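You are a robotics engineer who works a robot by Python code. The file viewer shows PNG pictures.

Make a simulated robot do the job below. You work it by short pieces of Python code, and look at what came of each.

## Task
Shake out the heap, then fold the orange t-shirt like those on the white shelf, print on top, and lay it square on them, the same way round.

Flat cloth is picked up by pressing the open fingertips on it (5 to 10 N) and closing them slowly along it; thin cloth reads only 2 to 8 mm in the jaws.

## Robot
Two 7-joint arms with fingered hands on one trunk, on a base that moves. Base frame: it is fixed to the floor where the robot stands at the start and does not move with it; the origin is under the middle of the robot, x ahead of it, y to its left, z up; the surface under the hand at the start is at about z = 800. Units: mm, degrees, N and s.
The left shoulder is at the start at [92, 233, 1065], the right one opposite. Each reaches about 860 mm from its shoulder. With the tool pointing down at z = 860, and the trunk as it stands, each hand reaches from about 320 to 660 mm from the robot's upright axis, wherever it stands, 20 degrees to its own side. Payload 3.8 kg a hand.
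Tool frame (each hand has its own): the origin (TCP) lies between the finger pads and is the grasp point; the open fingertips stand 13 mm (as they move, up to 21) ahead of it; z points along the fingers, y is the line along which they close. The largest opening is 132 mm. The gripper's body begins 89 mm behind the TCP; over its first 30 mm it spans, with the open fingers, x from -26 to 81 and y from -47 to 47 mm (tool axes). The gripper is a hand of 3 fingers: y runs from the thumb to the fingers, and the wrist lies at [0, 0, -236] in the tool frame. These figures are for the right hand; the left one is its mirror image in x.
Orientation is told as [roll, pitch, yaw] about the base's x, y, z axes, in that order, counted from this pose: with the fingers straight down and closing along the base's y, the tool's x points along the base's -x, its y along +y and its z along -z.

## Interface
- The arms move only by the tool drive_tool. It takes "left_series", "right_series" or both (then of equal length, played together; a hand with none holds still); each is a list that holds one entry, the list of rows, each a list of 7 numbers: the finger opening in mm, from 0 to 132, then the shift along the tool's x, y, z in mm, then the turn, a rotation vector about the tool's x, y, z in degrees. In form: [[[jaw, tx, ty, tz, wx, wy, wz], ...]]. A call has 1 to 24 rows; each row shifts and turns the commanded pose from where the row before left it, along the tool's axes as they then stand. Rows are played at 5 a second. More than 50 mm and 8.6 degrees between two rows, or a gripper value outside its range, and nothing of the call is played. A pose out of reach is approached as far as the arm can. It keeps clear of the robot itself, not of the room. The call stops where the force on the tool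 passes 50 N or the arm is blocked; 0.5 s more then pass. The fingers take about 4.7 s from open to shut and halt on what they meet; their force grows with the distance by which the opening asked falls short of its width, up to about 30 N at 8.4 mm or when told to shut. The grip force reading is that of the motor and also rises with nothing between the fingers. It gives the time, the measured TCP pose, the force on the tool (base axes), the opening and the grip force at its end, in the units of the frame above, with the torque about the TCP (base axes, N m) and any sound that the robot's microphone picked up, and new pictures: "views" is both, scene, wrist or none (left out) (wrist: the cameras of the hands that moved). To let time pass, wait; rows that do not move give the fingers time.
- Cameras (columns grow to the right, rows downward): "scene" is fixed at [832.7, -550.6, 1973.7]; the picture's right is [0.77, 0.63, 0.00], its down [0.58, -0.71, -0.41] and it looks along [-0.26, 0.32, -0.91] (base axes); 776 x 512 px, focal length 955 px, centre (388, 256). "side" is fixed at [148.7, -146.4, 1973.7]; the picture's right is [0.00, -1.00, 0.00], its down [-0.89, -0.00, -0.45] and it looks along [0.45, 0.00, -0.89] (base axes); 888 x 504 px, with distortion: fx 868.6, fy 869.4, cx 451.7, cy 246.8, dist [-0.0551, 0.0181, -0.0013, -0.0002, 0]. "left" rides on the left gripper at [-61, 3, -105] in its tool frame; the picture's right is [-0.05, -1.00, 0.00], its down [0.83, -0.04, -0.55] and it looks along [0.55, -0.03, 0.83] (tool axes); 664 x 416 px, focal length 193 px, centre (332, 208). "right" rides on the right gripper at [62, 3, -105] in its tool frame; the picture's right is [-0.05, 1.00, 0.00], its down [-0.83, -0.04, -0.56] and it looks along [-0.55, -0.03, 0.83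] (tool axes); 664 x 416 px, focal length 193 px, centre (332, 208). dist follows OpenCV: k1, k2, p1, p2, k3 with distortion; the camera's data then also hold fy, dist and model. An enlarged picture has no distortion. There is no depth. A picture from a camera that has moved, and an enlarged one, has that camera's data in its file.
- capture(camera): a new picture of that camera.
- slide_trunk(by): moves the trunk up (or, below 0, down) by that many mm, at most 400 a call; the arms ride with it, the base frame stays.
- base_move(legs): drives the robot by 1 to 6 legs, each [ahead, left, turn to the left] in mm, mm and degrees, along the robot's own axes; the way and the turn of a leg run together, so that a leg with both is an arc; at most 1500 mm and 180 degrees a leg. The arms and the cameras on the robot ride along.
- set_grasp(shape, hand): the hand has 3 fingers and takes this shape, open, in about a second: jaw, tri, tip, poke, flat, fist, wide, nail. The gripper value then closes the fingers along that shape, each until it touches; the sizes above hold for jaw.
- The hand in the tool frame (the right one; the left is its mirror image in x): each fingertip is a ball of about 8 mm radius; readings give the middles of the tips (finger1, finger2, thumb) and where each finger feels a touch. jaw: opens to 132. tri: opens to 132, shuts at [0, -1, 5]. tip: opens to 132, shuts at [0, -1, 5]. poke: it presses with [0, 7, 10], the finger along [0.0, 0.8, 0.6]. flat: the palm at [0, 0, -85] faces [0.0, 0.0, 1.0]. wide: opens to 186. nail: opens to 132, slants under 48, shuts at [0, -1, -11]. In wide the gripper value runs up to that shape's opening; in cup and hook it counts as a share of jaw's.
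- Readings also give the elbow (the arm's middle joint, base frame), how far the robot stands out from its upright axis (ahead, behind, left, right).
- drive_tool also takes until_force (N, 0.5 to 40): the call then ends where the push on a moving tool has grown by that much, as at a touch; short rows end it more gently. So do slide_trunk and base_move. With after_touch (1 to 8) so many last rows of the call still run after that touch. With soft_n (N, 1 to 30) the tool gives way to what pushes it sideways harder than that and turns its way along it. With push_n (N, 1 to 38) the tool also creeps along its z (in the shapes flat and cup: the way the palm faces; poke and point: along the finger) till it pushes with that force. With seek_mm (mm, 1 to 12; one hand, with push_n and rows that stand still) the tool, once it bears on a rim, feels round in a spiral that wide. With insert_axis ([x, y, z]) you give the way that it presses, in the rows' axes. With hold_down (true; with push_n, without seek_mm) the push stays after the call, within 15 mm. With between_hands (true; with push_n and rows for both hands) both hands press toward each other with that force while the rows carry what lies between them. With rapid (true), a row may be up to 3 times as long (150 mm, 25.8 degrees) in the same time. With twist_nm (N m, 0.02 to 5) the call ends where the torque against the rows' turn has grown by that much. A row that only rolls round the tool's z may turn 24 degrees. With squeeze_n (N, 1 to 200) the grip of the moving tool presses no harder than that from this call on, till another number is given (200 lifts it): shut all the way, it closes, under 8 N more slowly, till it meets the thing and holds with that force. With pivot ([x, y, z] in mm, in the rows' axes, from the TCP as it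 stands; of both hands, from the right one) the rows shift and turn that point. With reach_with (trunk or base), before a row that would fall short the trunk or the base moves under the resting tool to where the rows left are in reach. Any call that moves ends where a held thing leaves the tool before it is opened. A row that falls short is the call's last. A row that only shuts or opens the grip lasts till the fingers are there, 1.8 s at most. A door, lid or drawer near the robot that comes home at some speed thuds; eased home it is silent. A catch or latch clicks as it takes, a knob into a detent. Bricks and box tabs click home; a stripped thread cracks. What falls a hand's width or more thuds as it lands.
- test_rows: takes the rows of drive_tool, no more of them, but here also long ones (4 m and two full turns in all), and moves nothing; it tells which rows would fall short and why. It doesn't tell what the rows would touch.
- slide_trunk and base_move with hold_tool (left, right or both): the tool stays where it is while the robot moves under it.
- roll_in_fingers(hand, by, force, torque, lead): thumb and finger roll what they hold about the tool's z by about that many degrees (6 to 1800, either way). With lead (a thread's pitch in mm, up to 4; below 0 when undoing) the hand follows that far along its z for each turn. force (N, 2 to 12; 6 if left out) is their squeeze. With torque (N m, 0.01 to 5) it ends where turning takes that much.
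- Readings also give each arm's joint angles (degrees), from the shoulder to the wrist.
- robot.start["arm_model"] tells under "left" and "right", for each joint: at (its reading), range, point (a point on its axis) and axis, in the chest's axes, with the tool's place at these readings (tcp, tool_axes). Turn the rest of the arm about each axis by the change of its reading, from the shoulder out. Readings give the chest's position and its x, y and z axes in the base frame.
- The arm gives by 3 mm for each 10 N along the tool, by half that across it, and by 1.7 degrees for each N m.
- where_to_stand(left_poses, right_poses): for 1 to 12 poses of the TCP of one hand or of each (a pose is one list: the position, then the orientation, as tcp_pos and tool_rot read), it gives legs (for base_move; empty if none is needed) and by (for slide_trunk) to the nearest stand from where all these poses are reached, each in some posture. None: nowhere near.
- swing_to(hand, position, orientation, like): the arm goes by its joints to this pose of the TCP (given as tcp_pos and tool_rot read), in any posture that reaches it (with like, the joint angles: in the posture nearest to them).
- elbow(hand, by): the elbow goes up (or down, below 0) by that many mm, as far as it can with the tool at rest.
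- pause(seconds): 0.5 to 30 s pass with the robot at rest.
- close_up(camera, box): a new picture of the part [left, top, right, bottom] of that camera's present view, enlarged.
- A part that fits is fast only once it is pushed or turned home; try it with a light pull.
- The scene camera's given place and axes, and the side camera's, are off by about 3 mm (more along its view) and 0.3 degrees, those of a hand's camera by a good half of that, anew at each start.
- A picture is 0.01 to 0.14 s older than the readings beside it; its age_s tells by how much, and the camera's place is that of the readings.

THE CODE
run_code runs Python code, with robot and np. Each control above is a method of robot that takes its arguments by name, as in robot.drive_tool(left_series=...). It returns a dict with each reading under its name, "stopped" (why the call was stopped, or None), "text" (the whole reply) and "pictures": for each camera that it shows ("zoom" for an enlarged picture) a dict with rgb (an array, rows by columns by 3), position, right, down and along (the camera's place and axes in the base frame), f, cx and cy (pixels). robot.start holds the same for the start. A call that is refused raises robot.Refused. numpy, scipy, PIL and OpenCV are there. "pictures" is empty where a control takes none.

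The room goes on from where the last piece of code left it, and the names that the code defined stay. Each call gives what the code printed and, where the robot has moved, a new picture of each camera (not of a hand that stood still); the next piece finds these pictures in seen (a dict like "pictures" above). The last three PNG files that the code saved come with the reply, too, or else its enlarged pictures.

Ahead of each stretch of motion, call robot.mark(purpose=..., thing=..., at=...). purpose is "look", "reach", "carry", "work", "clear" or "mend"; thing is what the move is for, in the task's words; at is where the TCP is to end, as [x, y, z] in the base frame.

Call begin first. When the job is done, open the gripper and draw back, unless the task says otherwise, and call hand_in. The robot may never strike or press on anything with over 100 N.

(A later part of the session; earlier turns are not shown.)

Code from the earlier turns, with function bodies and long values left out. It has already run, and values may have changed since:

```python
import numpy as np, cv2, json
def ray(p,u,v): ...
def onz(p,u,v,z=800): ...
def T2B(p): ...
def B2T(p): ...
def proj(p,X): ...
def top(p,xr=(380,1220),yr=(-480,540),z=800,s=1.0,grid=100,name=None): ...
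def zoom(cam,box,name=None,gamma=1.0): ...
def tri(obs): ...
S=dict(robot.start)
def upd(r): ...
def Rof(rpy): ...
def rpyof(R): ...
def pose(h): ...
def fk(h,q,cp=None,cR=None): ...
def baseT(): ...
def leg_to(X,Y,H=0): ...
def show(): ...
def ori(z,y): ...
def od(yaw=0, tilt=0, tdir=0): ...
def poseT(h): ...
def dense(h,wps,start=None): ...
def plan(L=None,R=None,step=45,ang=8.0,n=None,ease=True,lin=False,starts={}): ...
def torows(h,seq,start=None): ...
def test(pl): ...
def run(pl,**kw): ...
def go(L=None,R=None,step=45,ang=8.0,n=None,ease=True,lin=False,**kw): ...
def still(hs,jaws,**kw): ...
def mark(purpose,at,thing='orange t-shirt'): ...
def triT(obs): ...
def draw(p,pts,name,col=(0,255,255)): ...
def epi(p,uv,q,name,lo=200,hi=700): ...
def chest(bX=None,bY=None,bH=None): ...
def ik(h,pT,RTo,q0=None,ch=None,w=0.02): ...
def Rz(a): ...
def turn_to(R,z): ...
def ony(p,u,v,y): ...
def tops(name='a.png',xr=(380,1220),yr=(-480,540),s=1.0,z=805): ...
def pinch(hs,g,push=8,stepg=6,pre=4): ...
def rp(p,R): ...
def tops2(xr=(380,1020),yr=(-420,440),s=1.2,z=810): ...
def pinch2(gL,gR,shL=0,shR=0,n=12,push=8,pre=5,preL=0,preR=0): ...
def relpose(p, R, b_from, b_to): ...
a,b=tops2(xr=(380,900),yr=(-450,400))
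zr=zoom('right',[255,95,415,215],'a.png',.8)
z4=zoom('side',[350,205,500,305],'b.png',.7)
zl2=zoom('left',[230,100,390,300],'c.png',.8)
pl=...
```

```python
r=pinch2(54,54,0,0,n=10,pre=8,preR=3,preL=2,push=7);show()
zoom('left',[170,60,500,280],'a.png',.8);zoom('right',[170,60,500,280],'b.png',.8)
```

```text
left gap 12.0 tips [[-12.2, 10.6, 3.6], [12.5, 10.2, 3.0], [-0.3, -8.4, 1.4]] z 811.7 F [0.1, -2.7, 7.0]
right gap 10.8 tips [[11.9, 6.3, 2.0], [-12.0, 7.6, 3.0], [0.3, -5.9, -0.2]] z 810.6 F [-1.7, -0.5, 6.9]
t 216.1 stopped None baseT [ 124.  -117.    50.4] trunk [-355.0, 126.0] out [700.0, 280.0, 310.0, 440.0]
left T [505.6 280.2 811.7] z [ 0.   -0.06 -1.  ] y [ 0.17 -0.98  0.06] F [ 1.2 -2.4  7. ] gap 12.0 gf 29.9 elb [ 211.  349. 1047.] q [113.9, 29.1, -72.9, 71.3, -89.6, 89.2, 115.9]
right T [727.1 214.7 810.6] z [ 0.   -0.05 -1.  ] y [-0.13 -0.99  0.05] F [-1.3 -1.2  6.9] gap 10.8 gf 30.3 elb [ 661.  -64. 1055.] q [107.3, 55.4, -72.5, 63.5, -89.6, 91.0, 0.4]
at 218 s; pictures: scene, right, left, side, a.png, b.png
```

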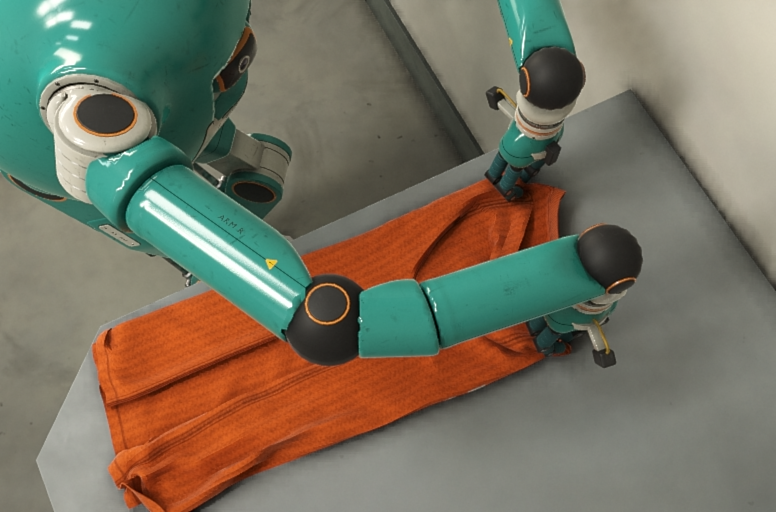

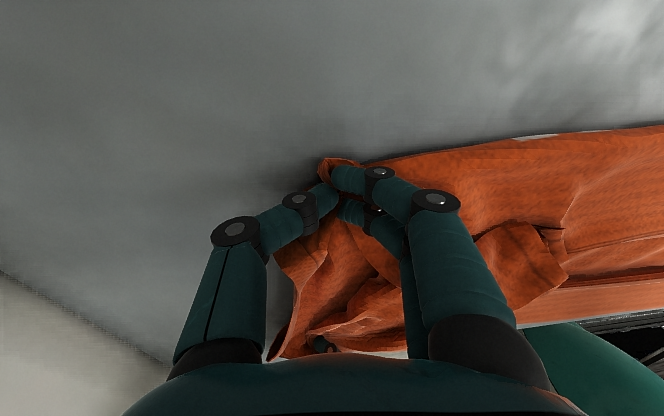

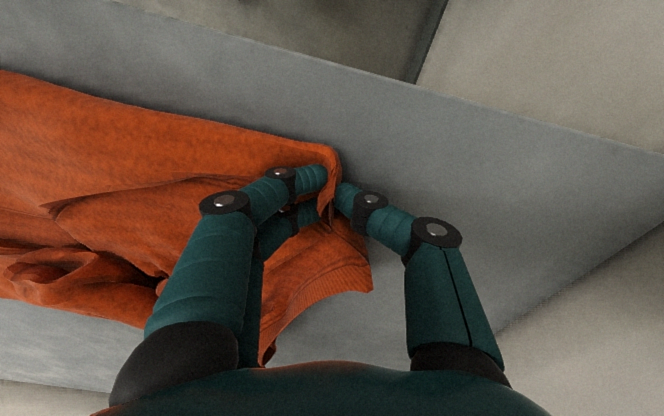

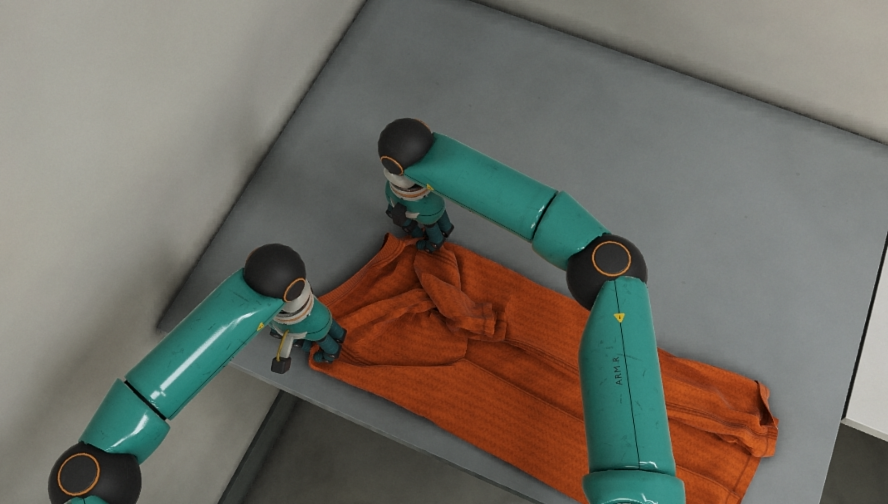

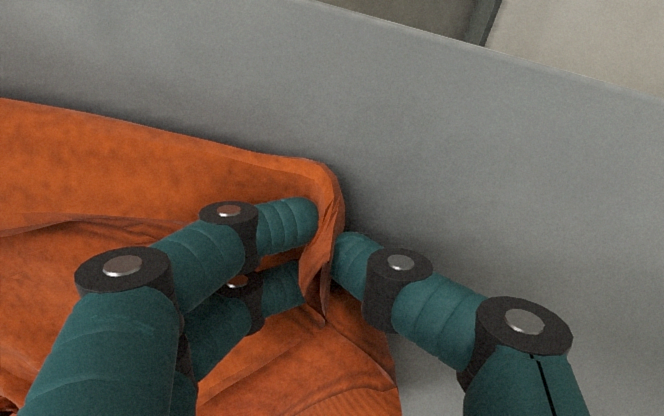

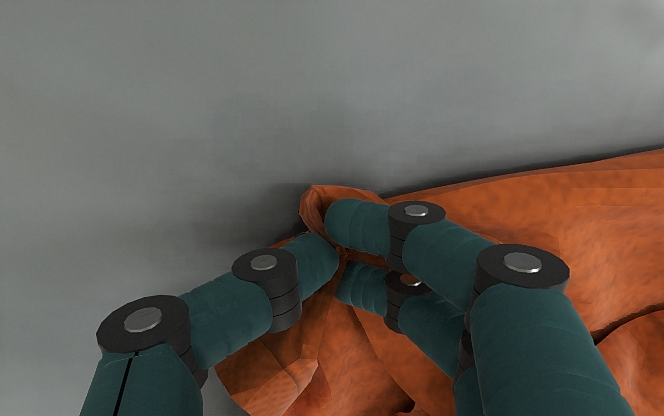

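```python
pl=plan(L=[([506,295,835],od(186,3,-90),0),([507,332,852],od(182,0,-90),0)],R=[([728,235,835],od(175,3,-90),0),([731,285,852],od(178,0,-90),0)],step=14)
test(pl)
mark('work',[507,332,852])
run(pl);show()
a,b=tops2(xr=(380,900),yr=(-450,400))
zoom('right',[170,60,500,280],'c.png',.8)
```

```text
8 rows: every row is in reach
left fingertips at the last pose, as now bent (base frame): [[584.0, 93.0, 845.0], [606.0, 84.0, 844.0], [601.0, 105.0, 847.0]]
right fingertips at the last pose, as now bent (base frame): [[792.0, -50.0, 846.0], [771.0, -39.0, 846.0], [787.0, -34.0, 848.0]]
t 222.9 stopped None baseT [ 124.  -117.    50.4] trunk [-355.0, 126.0] out [760.0, 280.0, 310.0, 350.0]
left T [506.6 333.1 847.9] z [-0.    0.01 -1.  ] y [ 0.03 -1.   -0.01] F [ 0.9 -0.7 -0.4] gap 11.7 gf 30.0 elb [ 209.  351. 1071.] q [117.7, 30.8, -72.8, 65.0, -89.8, 92.7, 101.3]
right T [731.8 285.  848.3] z [-0.   -0.01 -1.  ] y [-0.04 -1.    0.01] F [-0.1 -0.2 -0.3] gap 5.4 gf 30.2 elb [ 611.   13. 1071.] q [115.2, 40.5, -72.5, 36.3, -90.4, 92.9, -15.8]
at 223 s; pictures: scene, right, left, side, a.png, b.png, c.png
```

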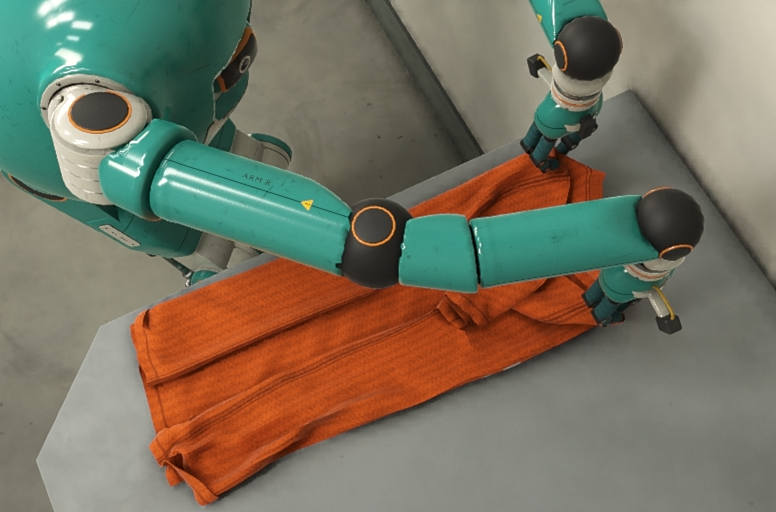

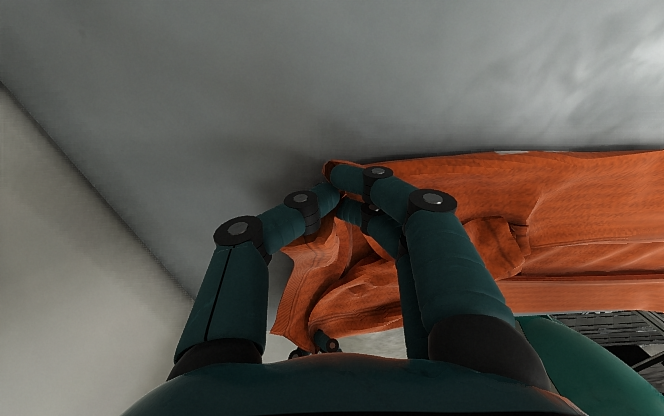

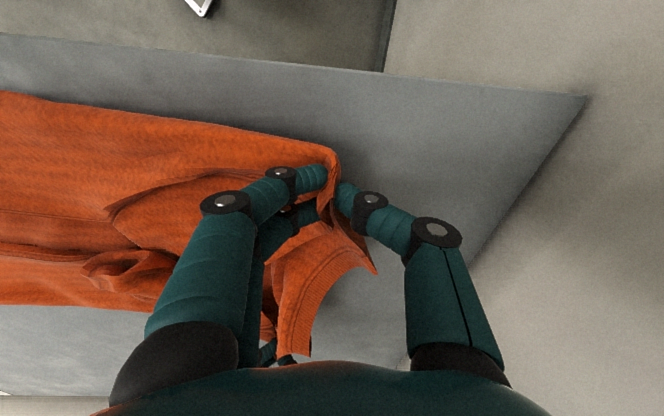

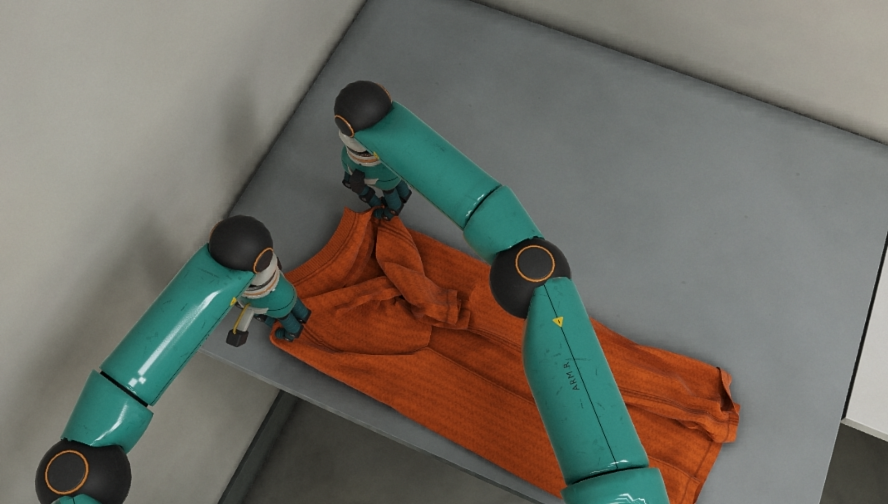

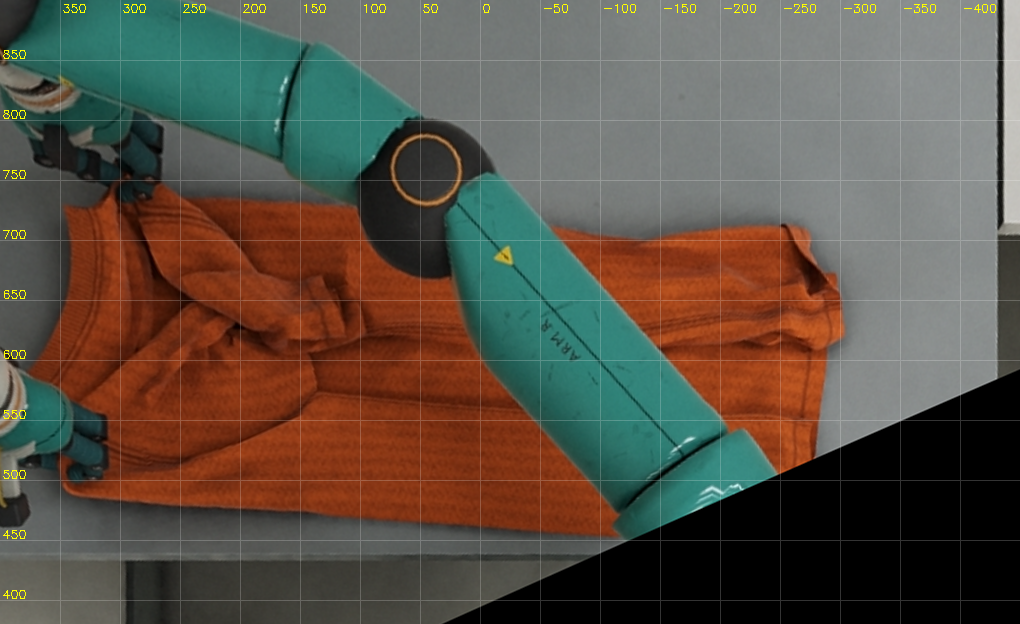

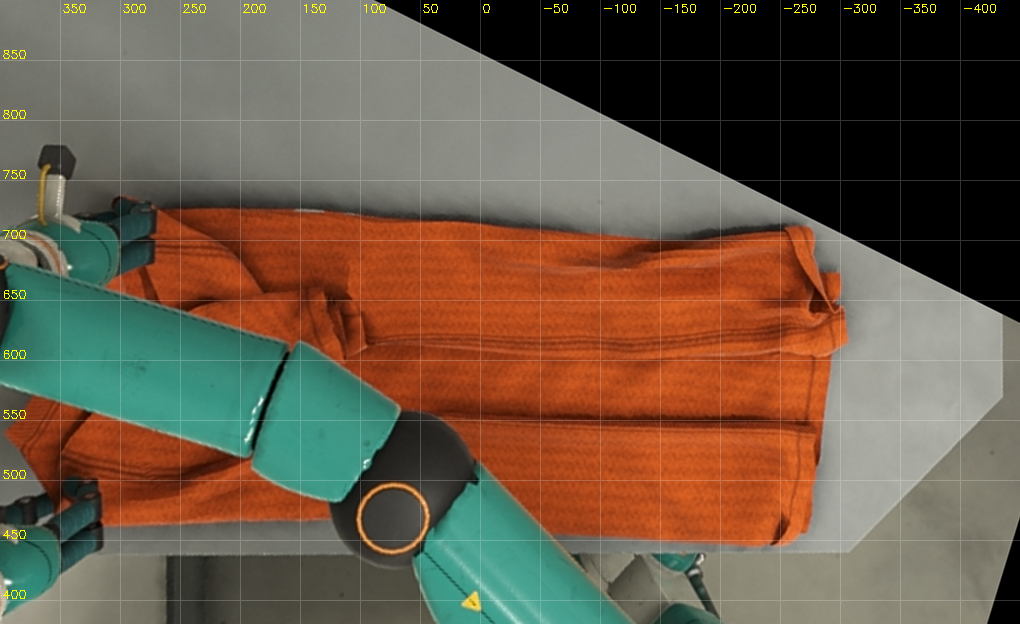

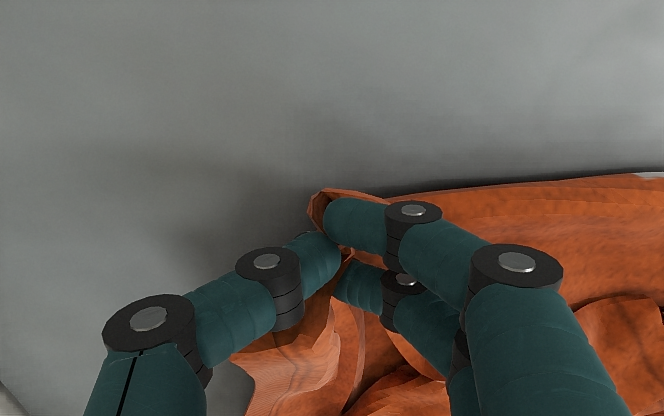

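```python
pl=plan(L=[([503,268,955],od(180,4,90),0),([497,165,1035],od(178,12,90),0)],R=[([728,228,948],od(178,4,90),0),([722,138,1025],od(178,12,90),0)],step=28)
test(pl);print([round(np.linalg.norm(a[0]-b[0])) for a,b in zip(pl['left'],pl['right'])])
mark('work',[472,-277,838])
r=run(pl);show()
if not r['stopped'] and S['right_finger_gap']>1:
    r=upd(robot.base_move(legs=[leg_to(110,-395,50.4)]));show()
```

```text
11 rows: every row is in reach
left fingertips at the last pose, as now bent (base frame): [[507.0, -55.0, 1029.0], [529.0, -65.0, 1030.0], [526.0, -45.0, 1036.0]]
right fingertips at the last pose, as now bent (base frame): [[724.0, -180.0, 1020.0], [702.0, -169.0, 1020.0], [718.0, -165.0, 1024.0]]
[230, 230, 230, 229, 229, 228, 228, 228, 227, 227, 227]
t 226.1 stopped None baseT [ 124.  -117.    50.4] trunk [-355.0, 126.0] out [620.0, 280.0, 300.0, 540.0]
left T [ 497.2  165.6 1035.3] z [-0.    0.2  -0.98] y [-0.03 -0.98 -0.2 ] F [ 0.2 -0.7 -0.4] gap 11.4 gf 30.4 elb [ 239.  259. 1222.] q [147.6, 22.8, -78.1, 73.3, -72.1, 102.6, 120.4]
right T [ 721.5  138.1 1024.4] z [ 0.    0.21 -0.98] y [-0.03 -0.98 -0.21] F [ 0.  -0.1 -0.4] gap 5.4 gf 30.5 elb [ 678. -184. 1140.] q [117.7, 79.7, -59.9, 85.5, -78.1, 99.5, -0.9]
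t 228.3 stopped None baseT [ 109.8 -399.4   50.8] trunk [-355.0, 127.0] out [620.0, 280.0, 300.0, 540.0]
left T [ 483.5 -114.7 1036.1] z [-0.    0.21 -0.98] y [-0.03 -0.98 -0.21] F [ 0.6 -0.9 -0.6] gap 11.4 gf 29.6 elb [ 225.  -20. 1222.] q [147.6, 22.9, -78.2, 73.5, -72.3, 102.5, 120.6]
right T [ 708.3 -142.  1024.5] z [ 0.    0.21 -0.98] y [-0.03 -0.98 -0.21] F [-0.5 -0.4 -0.1] gap 5.4 gf 29.5 elb [ 665. -462. 1140.] q [117.7, 79.7, -60.0, 85.3, -78.1, 99.6, -1.0]
at 229 s; pictures: scene, right, left, side
```

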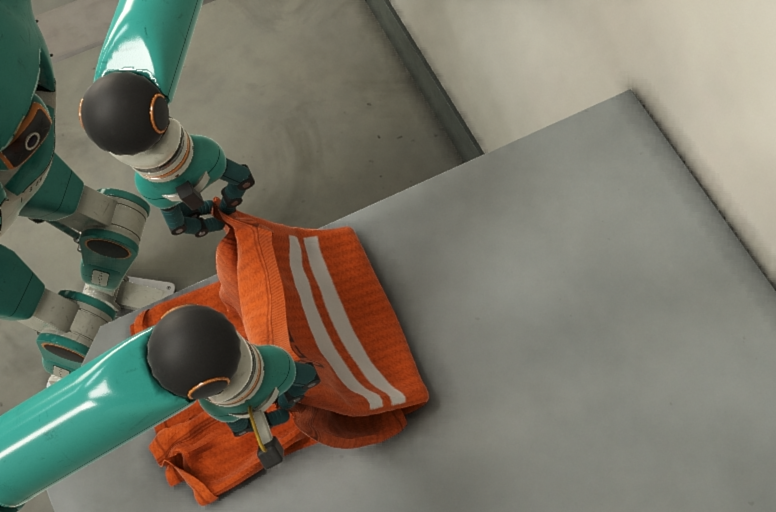

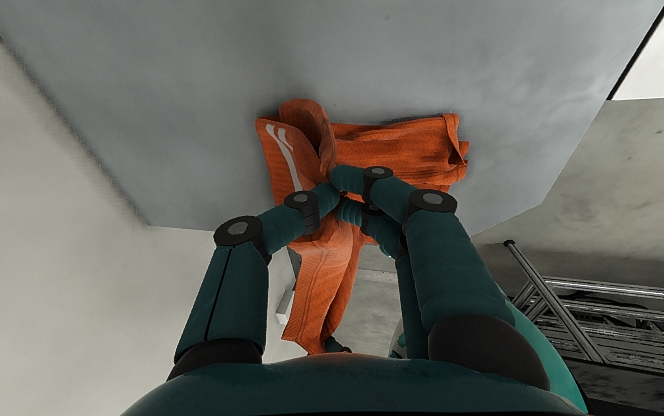

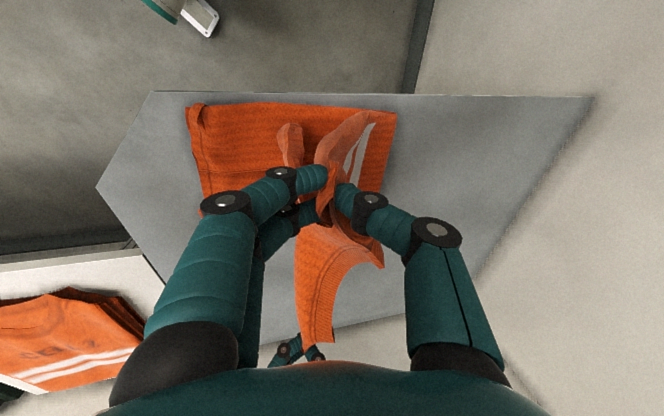

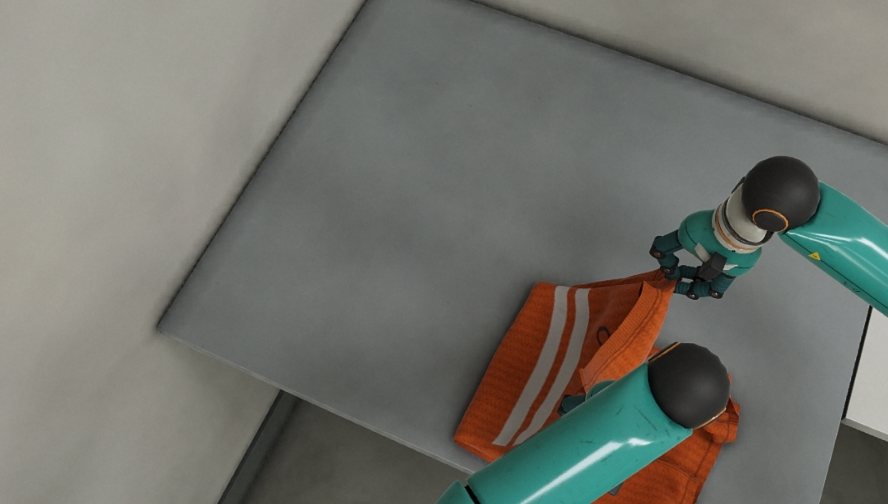

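```python
z1=zoom('scene',[170,180,470,470],'a.png',.8);z4=zoom('side',[480,230,780,470],'b.png',.7);zr=zoom('right',[220,70,480,360],'c.png',.8)
```

```text
at 230 s; pictures: a.png, b.png, c.png
```

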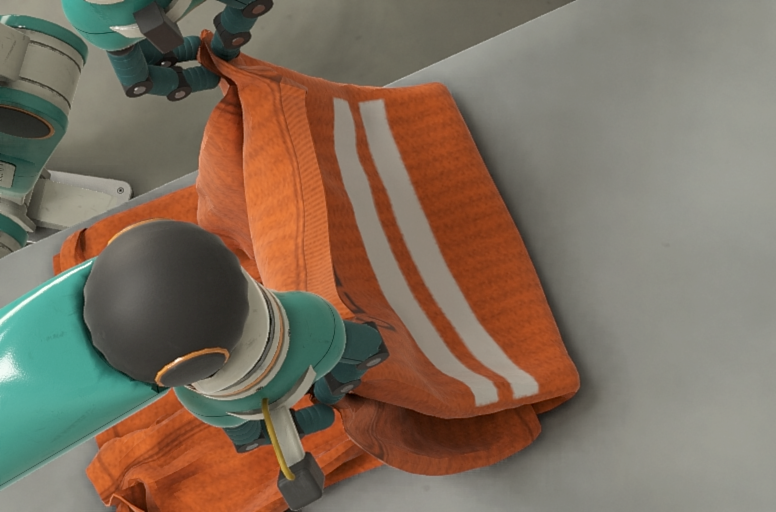

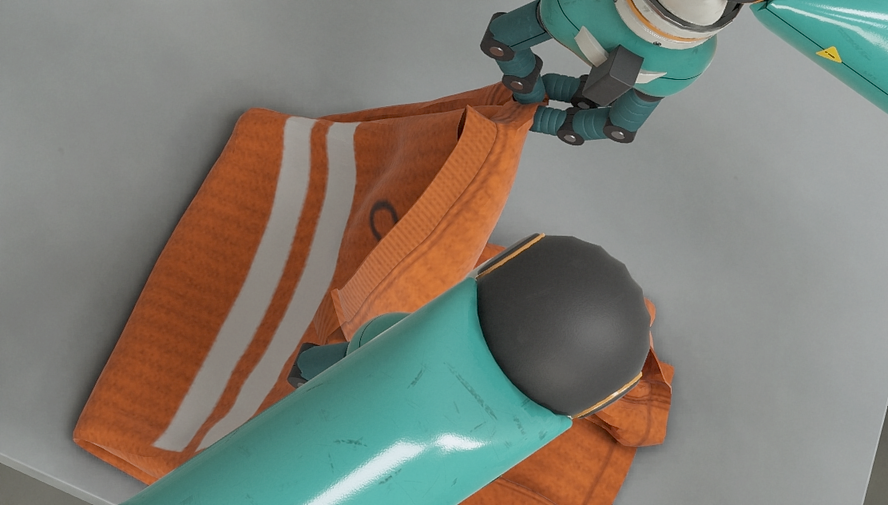

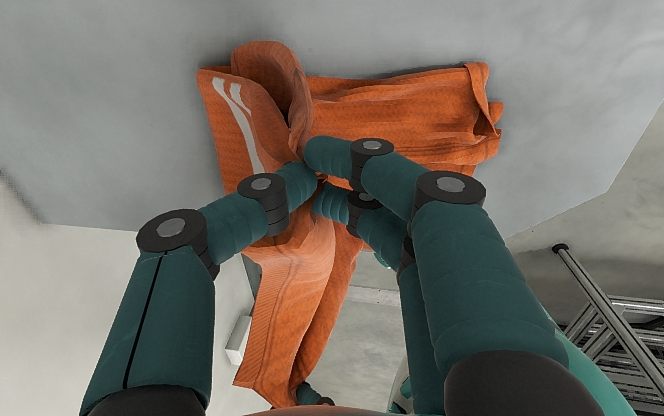

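```python
print('bulge',triT([(z1,440,473),(zr,262,41)]),'stripe end',triT([(z1,487,403),(zr,218,80)]),'crease far',triT([(z1,577,385),(z4,245,110),(zr,198,70)]),'crease near',triT([(z1,440,84),(z4,75,437)]))
for bt in [(270,-790,62),(280,-770,60)]:
    ch=chest(*bt)
    for h,seq in [('left',[((482,-140,1010),od(178,15,90)),((476,-235,925),od(177,55,90)),((473,-272,868),od(177,70,90)),((472,-279,838),od(177,52,90)),((475,-300,812),od(180))]),
                  ('right',[((705,-160,995),od(178,42,90)),((700,-222,920),od(177,62,90)),((698,-255,868),od(177,72,90)),((697,-262,838),od(177,52,90)),((690,-310,812),od(180))])]:
        q=None
        for p,R_ in seq:
            q,e1,e2,el=ik(h,p,R_,q,ch);print(bt,h,q.round(),round(e1,1),el.round())
```

```text
bulge (array([757., -96., 939.]), array([1.2, 1.2])) stripe end (array([729., -48., 921.]), array([4.3, 4.3])) crease far (array([723.,  27., 825.]), array([5.3, 2.4, 5.1])) crease near (array([464.,  42., 825.]), array([1.7, 1.7]))
(270, -790, 62) left [138.  43. -91.  57. -81.  92.  68.] 0.0 [ 212. -320. 1192.]
(270, -790, 62) left [ 140.   40. -106.  110. -118.   94.  126.] 0.0 [ 228. -327. 1193.]
(270, -790, 62) left [ 141.   22. -121.  112. -123.  101.  149.] 0.0 [ 313. -370. 1168.]
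(270, -790, 62) left [ 137.   31. -113.  112. -119.   91.  139.] 0.0 [ 270. -336. 1163.]
(270, -790, 62) left [122.  47. -90.  92. -81.  78.  98.] 0.0 [ 182. -287. 1107.]
(270, -790, 62) right [ 117.   51.  -63.   69. -102.   64.   20.] 0.0 [ 760. -603. 1098.]
(270, -790, 62) right [  86.   63.  -49.  103. -136.   46.   45.] 0.0 [ 819. -703.  993.]
(270, -790, 62) right [  58.   49.  -24.  110. -153.   43.   33.] 0.0 [ 777. -756.  857.]
(270, -790, 62) right [  70.   54.  -33.  106. -136.   60.   32.] 0.0 [ 797. -720.  909.]
(270, -790, 62) right [ 103.   46.  -59.   72. -100.   97.   19.] 0.0 [ 758. -600. 1019.]
(280, -770, 60) left [139.  51. -91.  69. -81.  92.  75.] 0.0 [ 199. -289. 1199.]
(280, -770, 60) left [ 142.   42. -107.  116. -116.   96.  131.] 0.0 [ 243. -306. 1203.]
(280, -770, 60) left [ 143.   22. -122.  117. -119.  103.  155.] 0.0 [ 338. -356. 1177.]
(280, -770, 60) left [ 138.   32. -114.  118. -117.   93.  145.] 0.0 [ 292. -317. 1170.]
(280, -770, 60) left [123.  51. -92. 100. -81.  76. 103.] 0.0 [ 186. -261. 1117.]
(280, -770, 60) right [ 116.   50.  -62.   74. -103.   65.   24.] 0.0 [ 776. -599. 1097.]
(280, -770, 60) right [  86.   61.  -49.  107. -138.   48.   47.] 0.0 [ 829. -697.  988.]
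(280, -770, 60) right [  57.   47.  -24.  113. -154.   45.   32.] 0.0 [ 780. -752.  848.]
(280, -770, 60) right [  69.   52.  -33.  109. -138.   62.   32.] 0.0 [ 804. -715.  901.]
(280, -770, 60) right [103.  45. -60.  76. -99.  97.  22.] 0.0 [ 773. -596. 1019.]
at 230 s; pictures: none, as the robot has not moved
```

```python
pl=plan(L=[([482,-140,1010],od(178,16,90),0)],R=[([706,-158,995],od(180,40,98),0)],step=15,ang=5)
r=test(pl)
r=run(pl);show()
if not r['stopped'] and S['right_finger_gap']>1:
    r=upd(robot.base_move(legs=[leg_to(255,-780,62)],hold_tool='both'));print(r['stopped']);show()
```

```text
7 rows: every row is in reach
left fingertips at the last pose, as now bent (base frame): [[369.0, -325.0, 1003.0], [391.0, -335.0, 1004.0], [387.0, -315.0, 1011.0]]
right fingertips at the last pose, as now bent (base frame): [[590.0, -438.0, 987.0], [568.0, -428.0, 990.0], [583.0, -426.0, 997.0]]
t 231.6 stopped None baseT [ 109.8 -399.3   50.8] trunk [-355.0, 127.0] out [590.0, 280.0, 300.0, 610.0]
left T [ 482.1 -138.4 1009.4] z [ 0.    0.28 -0.96] y [-0.03 -0.96 -0.28] F [ 0.4 -0.5 -0.4] gap 11.4 gf 30.4 elb [ 236.  -33. 1219.] q [148.0, 19.6, -79.9, 77.8, -74.2, 100.7, 126.5]
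right T [ 705.6 -155.9  994.7] z [-0.09  0.63 -0.77] y [-0.03 -0.77 -0.63] F [ 0.  -0.1  0.1] gap 5.4 gf 30.1 elb [ 646. -590. 1131.] q [95.6, 102.4, -53.8, 103.9, -61.4, 59.5, -12.9]
None
t 240.8 stopped None baseT [ 254.1 -781.6   61.9] trunk [-356.0, 126.0] out [790.0, 280.0, 340.0, 420.0]
left T [ 482.5 -140.  1009.1] z [ 0.    0.27 -0.96] y [-0.03 -0.96 -0.27] F [ 0.4 -0.5 -0.7] gap 11.4 gf 30.1 elb [ 207. -309. 1178.] q [135.5, 41.0, -83.7, 57.1, -87.2, 94.9, 70.8]
right T [ 706.3 -159.2  994.4] z [-0.09  0.64 -0.77] y [-0.03 -0.77 -0.63] F [ 0.   0.2 -0.2] gap 5.4 gf 30.2 elb [ 746. -598. 1103.] q [117.0, 51.5, -63.2, 62.7, -91.6, 64.4, 9.9]
at 241 s; pictures: scene, right, left, side
```

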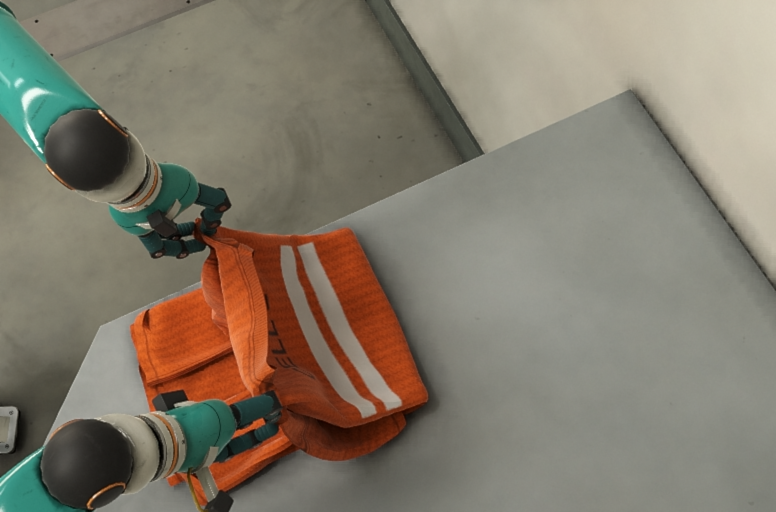

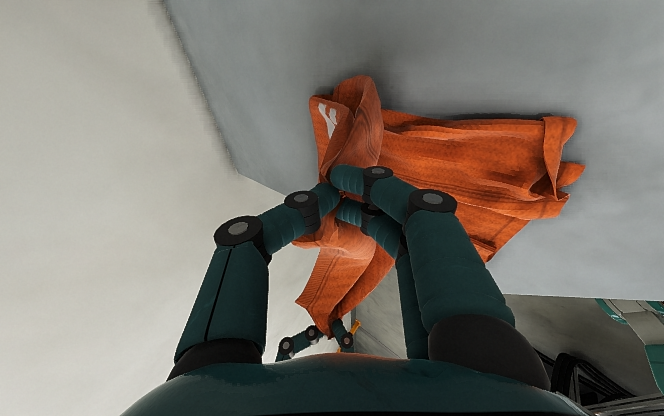

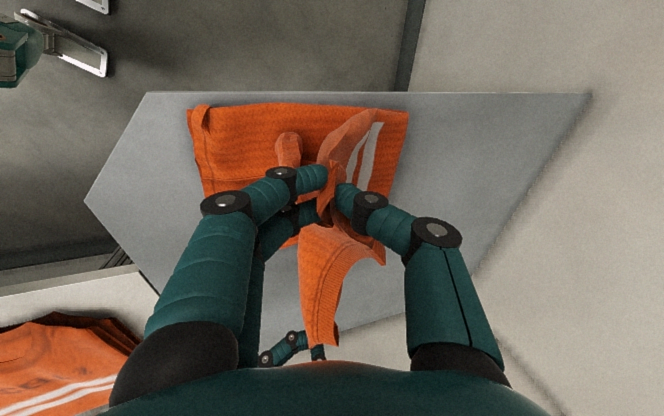

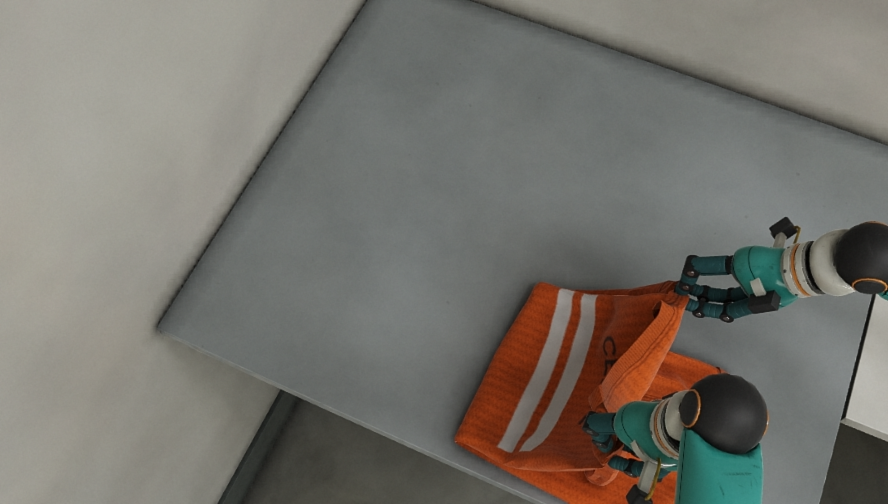

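```python
pl=plan(L=[([478,-205,955],od(178,42,88),0),([474,-255,890],od(177,62,85),0)],R=[([690,-200,945],od(182,54,100),0),([676,-240,885],od(184,62,104),0)],step=16,ang=4)
r=test(pl)
for h in('left','right'):
    q=None
    for p,R_,j in pl[h][::3]+pl[h][-1:]:
        q,e1,e2,el=ik(h,p,R_,q);print(h,p.round(),q.round(),round(e1,1),el.round())
```

```text
13 rows: every row is in reach
left fingertips at the last pose, as now bent (base frame): [[318.0, -422.0, 879.0], [338.0, -434.0, 881.0], [330.0, -423.0, 897.0]]
right fingertips at the last pose, as now bent (base frame): [[529.0, -499.0, 876.0], [507.0, -492.0, 880.0], [521.0, -492.0, 889.0]]
left [ 482. -145. 1006.] [138.  43. -90.  62. -84.  91.  74.] 0.0 [ 200. -311. 1191.]
left [ 480. -174.  984.] [139.  47. -93.  84. -95.  87.  92.] 0.0 [ 178. -307. 1198.]
left [ 478. -203.  957.] [ 140.   45.  -97.   99. -107.   88.  109.] 0.0 [ 185. -309. 1197.]
left [ 476. -233.  922.] [ 140.   40. -105.  109. -119.   91.  127.] 0.0 [ 213. -316. 1191.]
left [ 474. -255.  890.] [ 140.   32. -113.  113. -125.   96.  141.] 0.0 [ 254. -333. 1180.]
left [ 474. -255.  890.] [ 141.   31. -113.  113. -125.   95.  142.] 0.0 [ 256. -335. 1183.]
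right [ 705. -162.  992.] [116.  53. -63.  65. -92.  63.  11.] 0.0 [ 752. -605. 1100.]
right [ 698. -179.  972.] [109.  60. -62.  79. -96.  53.  17.] 0.0 [ 780. -640. 1079.]
right [ 690. -199.  947.] [ 102.   65.  -61.   90. -103.   43.   24.] 0.0 [ 800. -674. 1058.]
right [ 682. -221.  915.] [  94.   69.  -61.   98. -109.   34.   28.] 0.0 [ 811. -704. 1037.]
right [ 676. -240.  885.] [  87.   70.  -59.  102. -115.   27.   31.] 0.0 [ 817. -727. 1014.]
right [ 676. -240.  885.] [  86.   70.  -58.  102. -115.   27.   31.] 0.0 [ 816. -727. 1013.]
at 241 s; pictures: scene, side
```

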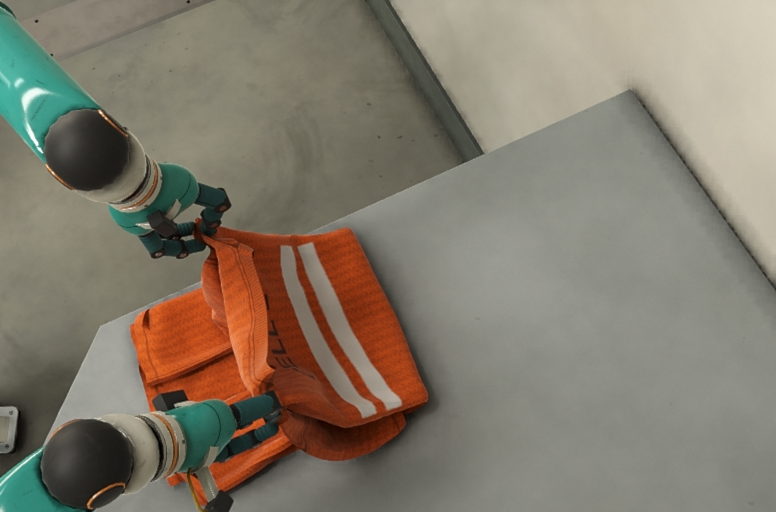

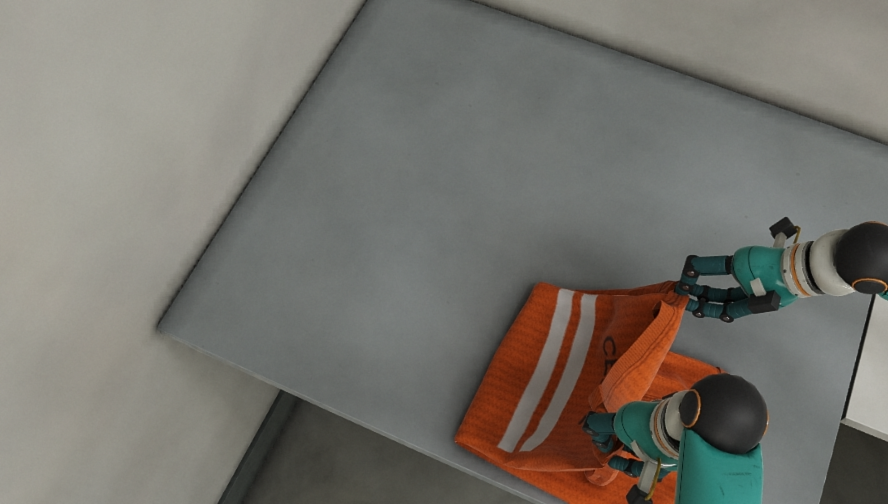

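```python
r=run(pl);show()
a,b=tops2(xr=(400,820),yr=(-450,120),s=1.7,z=820)
```

```text
t 244.0 stopped None baseT [ 254.1 -781.6   61.9] trunk [-356.0, 126.0] out [700.0, 280.0, 310.0, 540.0]
left T [ 473.9 -255.6  889.9] z [ 0.08  0.88 -0.47] y [-0.01 -0.47 -0.88] F [ 1.   0.1 -0.4] gap 11.1 gf 30.4 elb [ 243. -315. 1151.] q [133.7, 33.8, -105.8, 113.8, -130.2, 102.0, 137.1]
right T [ 676.1 -239.8  885. ] z [-0.21  0.85 -0.47] y [-0.05 -0.49 -0.87] F [-0.2  0.1  0.3] gap 5.4 gf 29.9 elb [ 817. -727. 1015.] q [86.9, 70.3, -59.0, 102.1, -114.9, 26.8, 30.3]
at 245 s; pictures: scene, right, left, side, a.png, b.png
```

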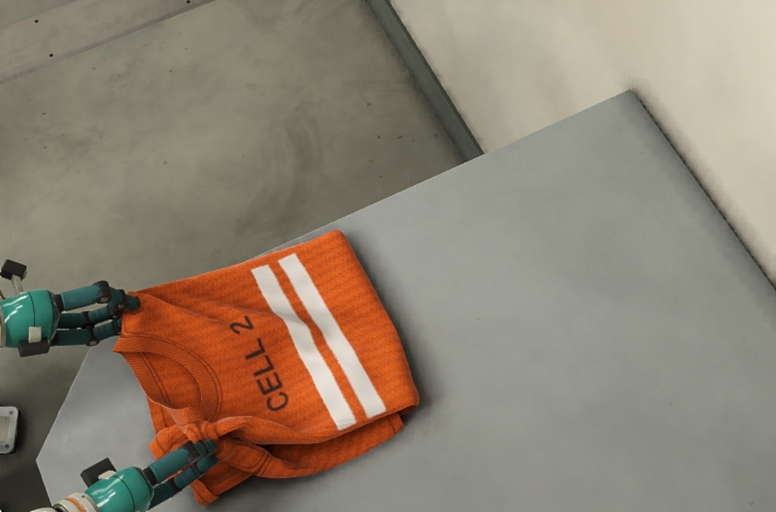

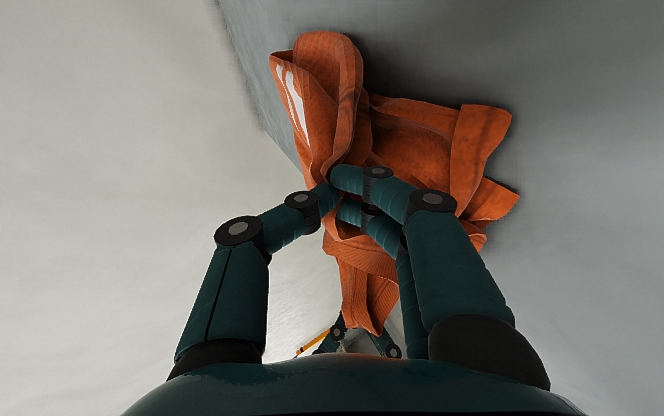

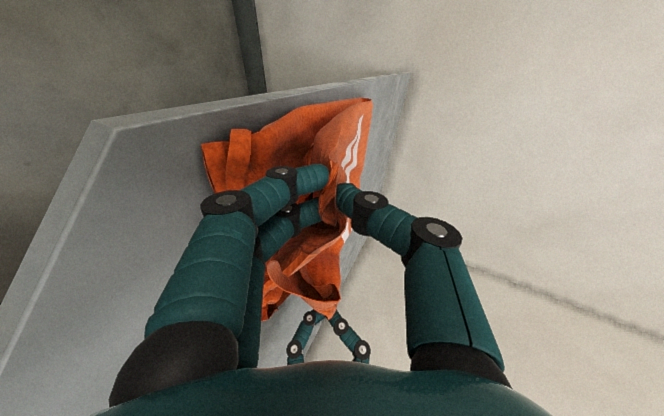

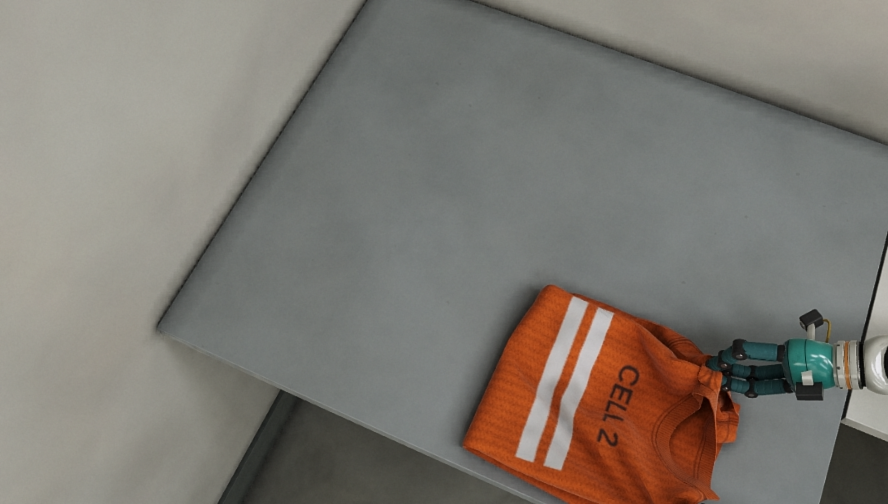

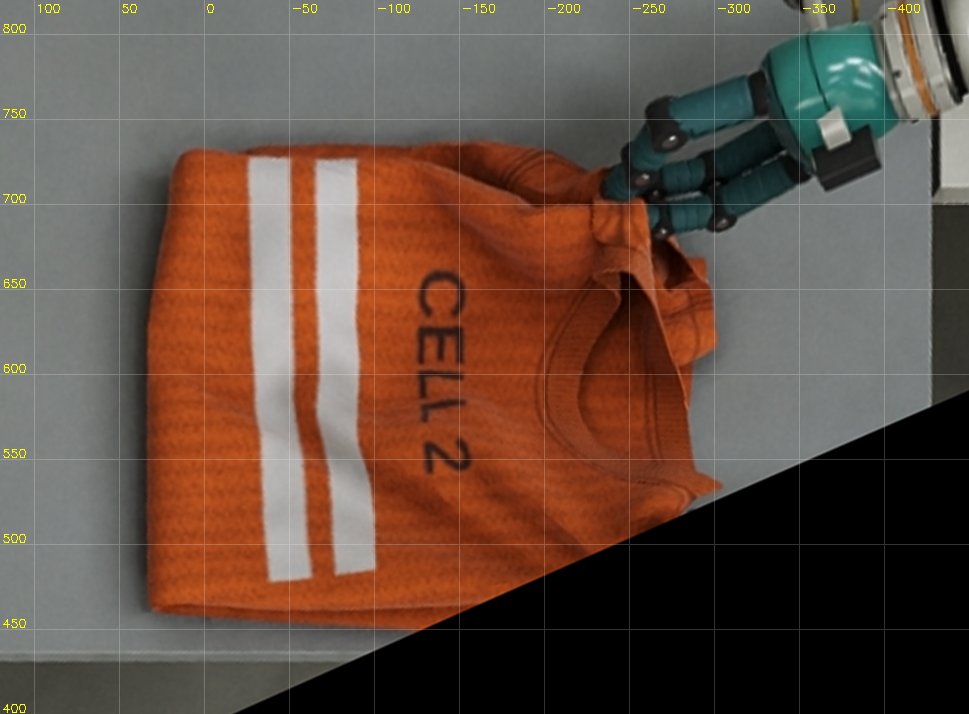

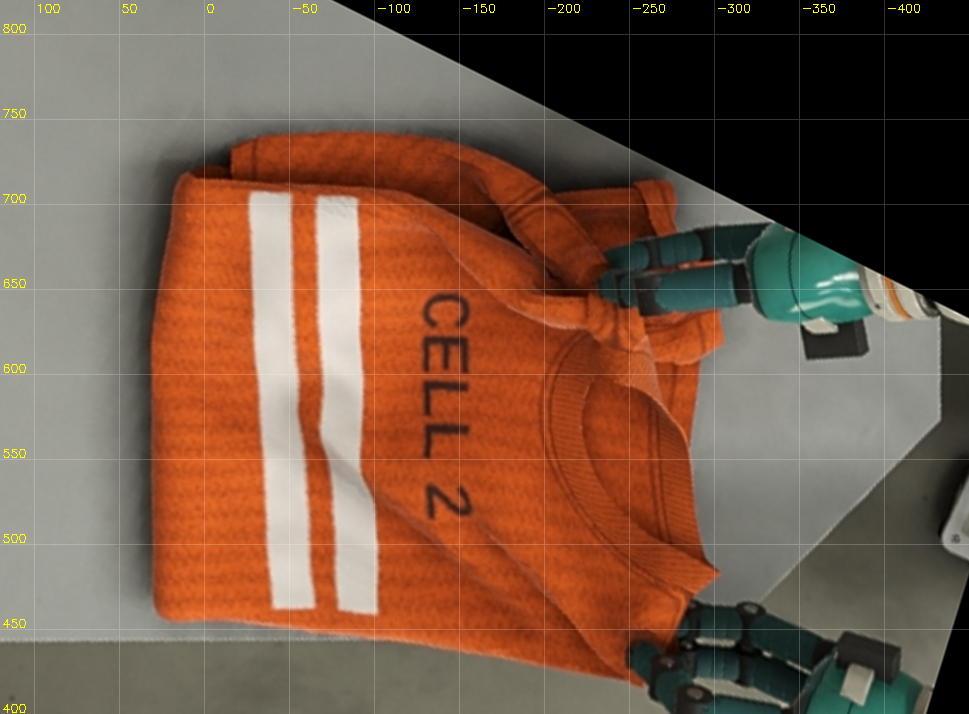

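```python
pl=plan(L=[([473,-272,862],od(177,60,85),0),([473,-277,840],od(177,54,85),0)],R=[([692,-256,862],od(184,60,102),0),([702,-264,840],od(184,54,100),0)],step=9,ang=3)
r=test(pl)
r=run(pl);show()
a,b=tops2(xr=(400,820),yr=(-450,120),s=1.7,z=820)
z1=zoom('scene',[110,360,350,512],'c.png',.8)
```

```text
8 rows: every row is in reach
left fingertips at the last pose, as now bent (base frame): [[307.0, -444.0, 830.0], [328.0, -454.0, 833.0], [321.0, -441.0, 846.0]]
right fingertips at the last pose, as now bent (base frame): [[543.0, -532.0, 831.0], [521.0, -525.0, 834.0], [534.0, -524.0, 842.0]]
t 246.8 stopped None baseT [ 254.1 -781.6   61.9] trunk [-356.0, 126.0] out [690.0, 280.0, 310.0, 540.0]
left T [ 472.6 -276.4  840.5] z [ 0.06  0.81 -0.59] y [-0.01 -0.59 -0.81] F [ 0.4 -0.1 -0.3] gap 11.1 gf 30.3 elb [ 246. -311. 1122.] q [128.7, 32.6, -103.8, 112.7, -127.8, 99.2, 137.9]
right T [ 702.  -263.4  839.7] z [-0.14  0.8  -0.58] y [-0.   -0.59 -0.81] F [-0.1  0.2  0.1] gap 5.4 gf 29.4 elb [ 819. -737. 1017.] q [86.0, 72.2, -62.1, 102.6, -116.8, 30.8, 30.4]
at 247 s; pictures: scene, right, left, side, a.png, b.png, c.png
```

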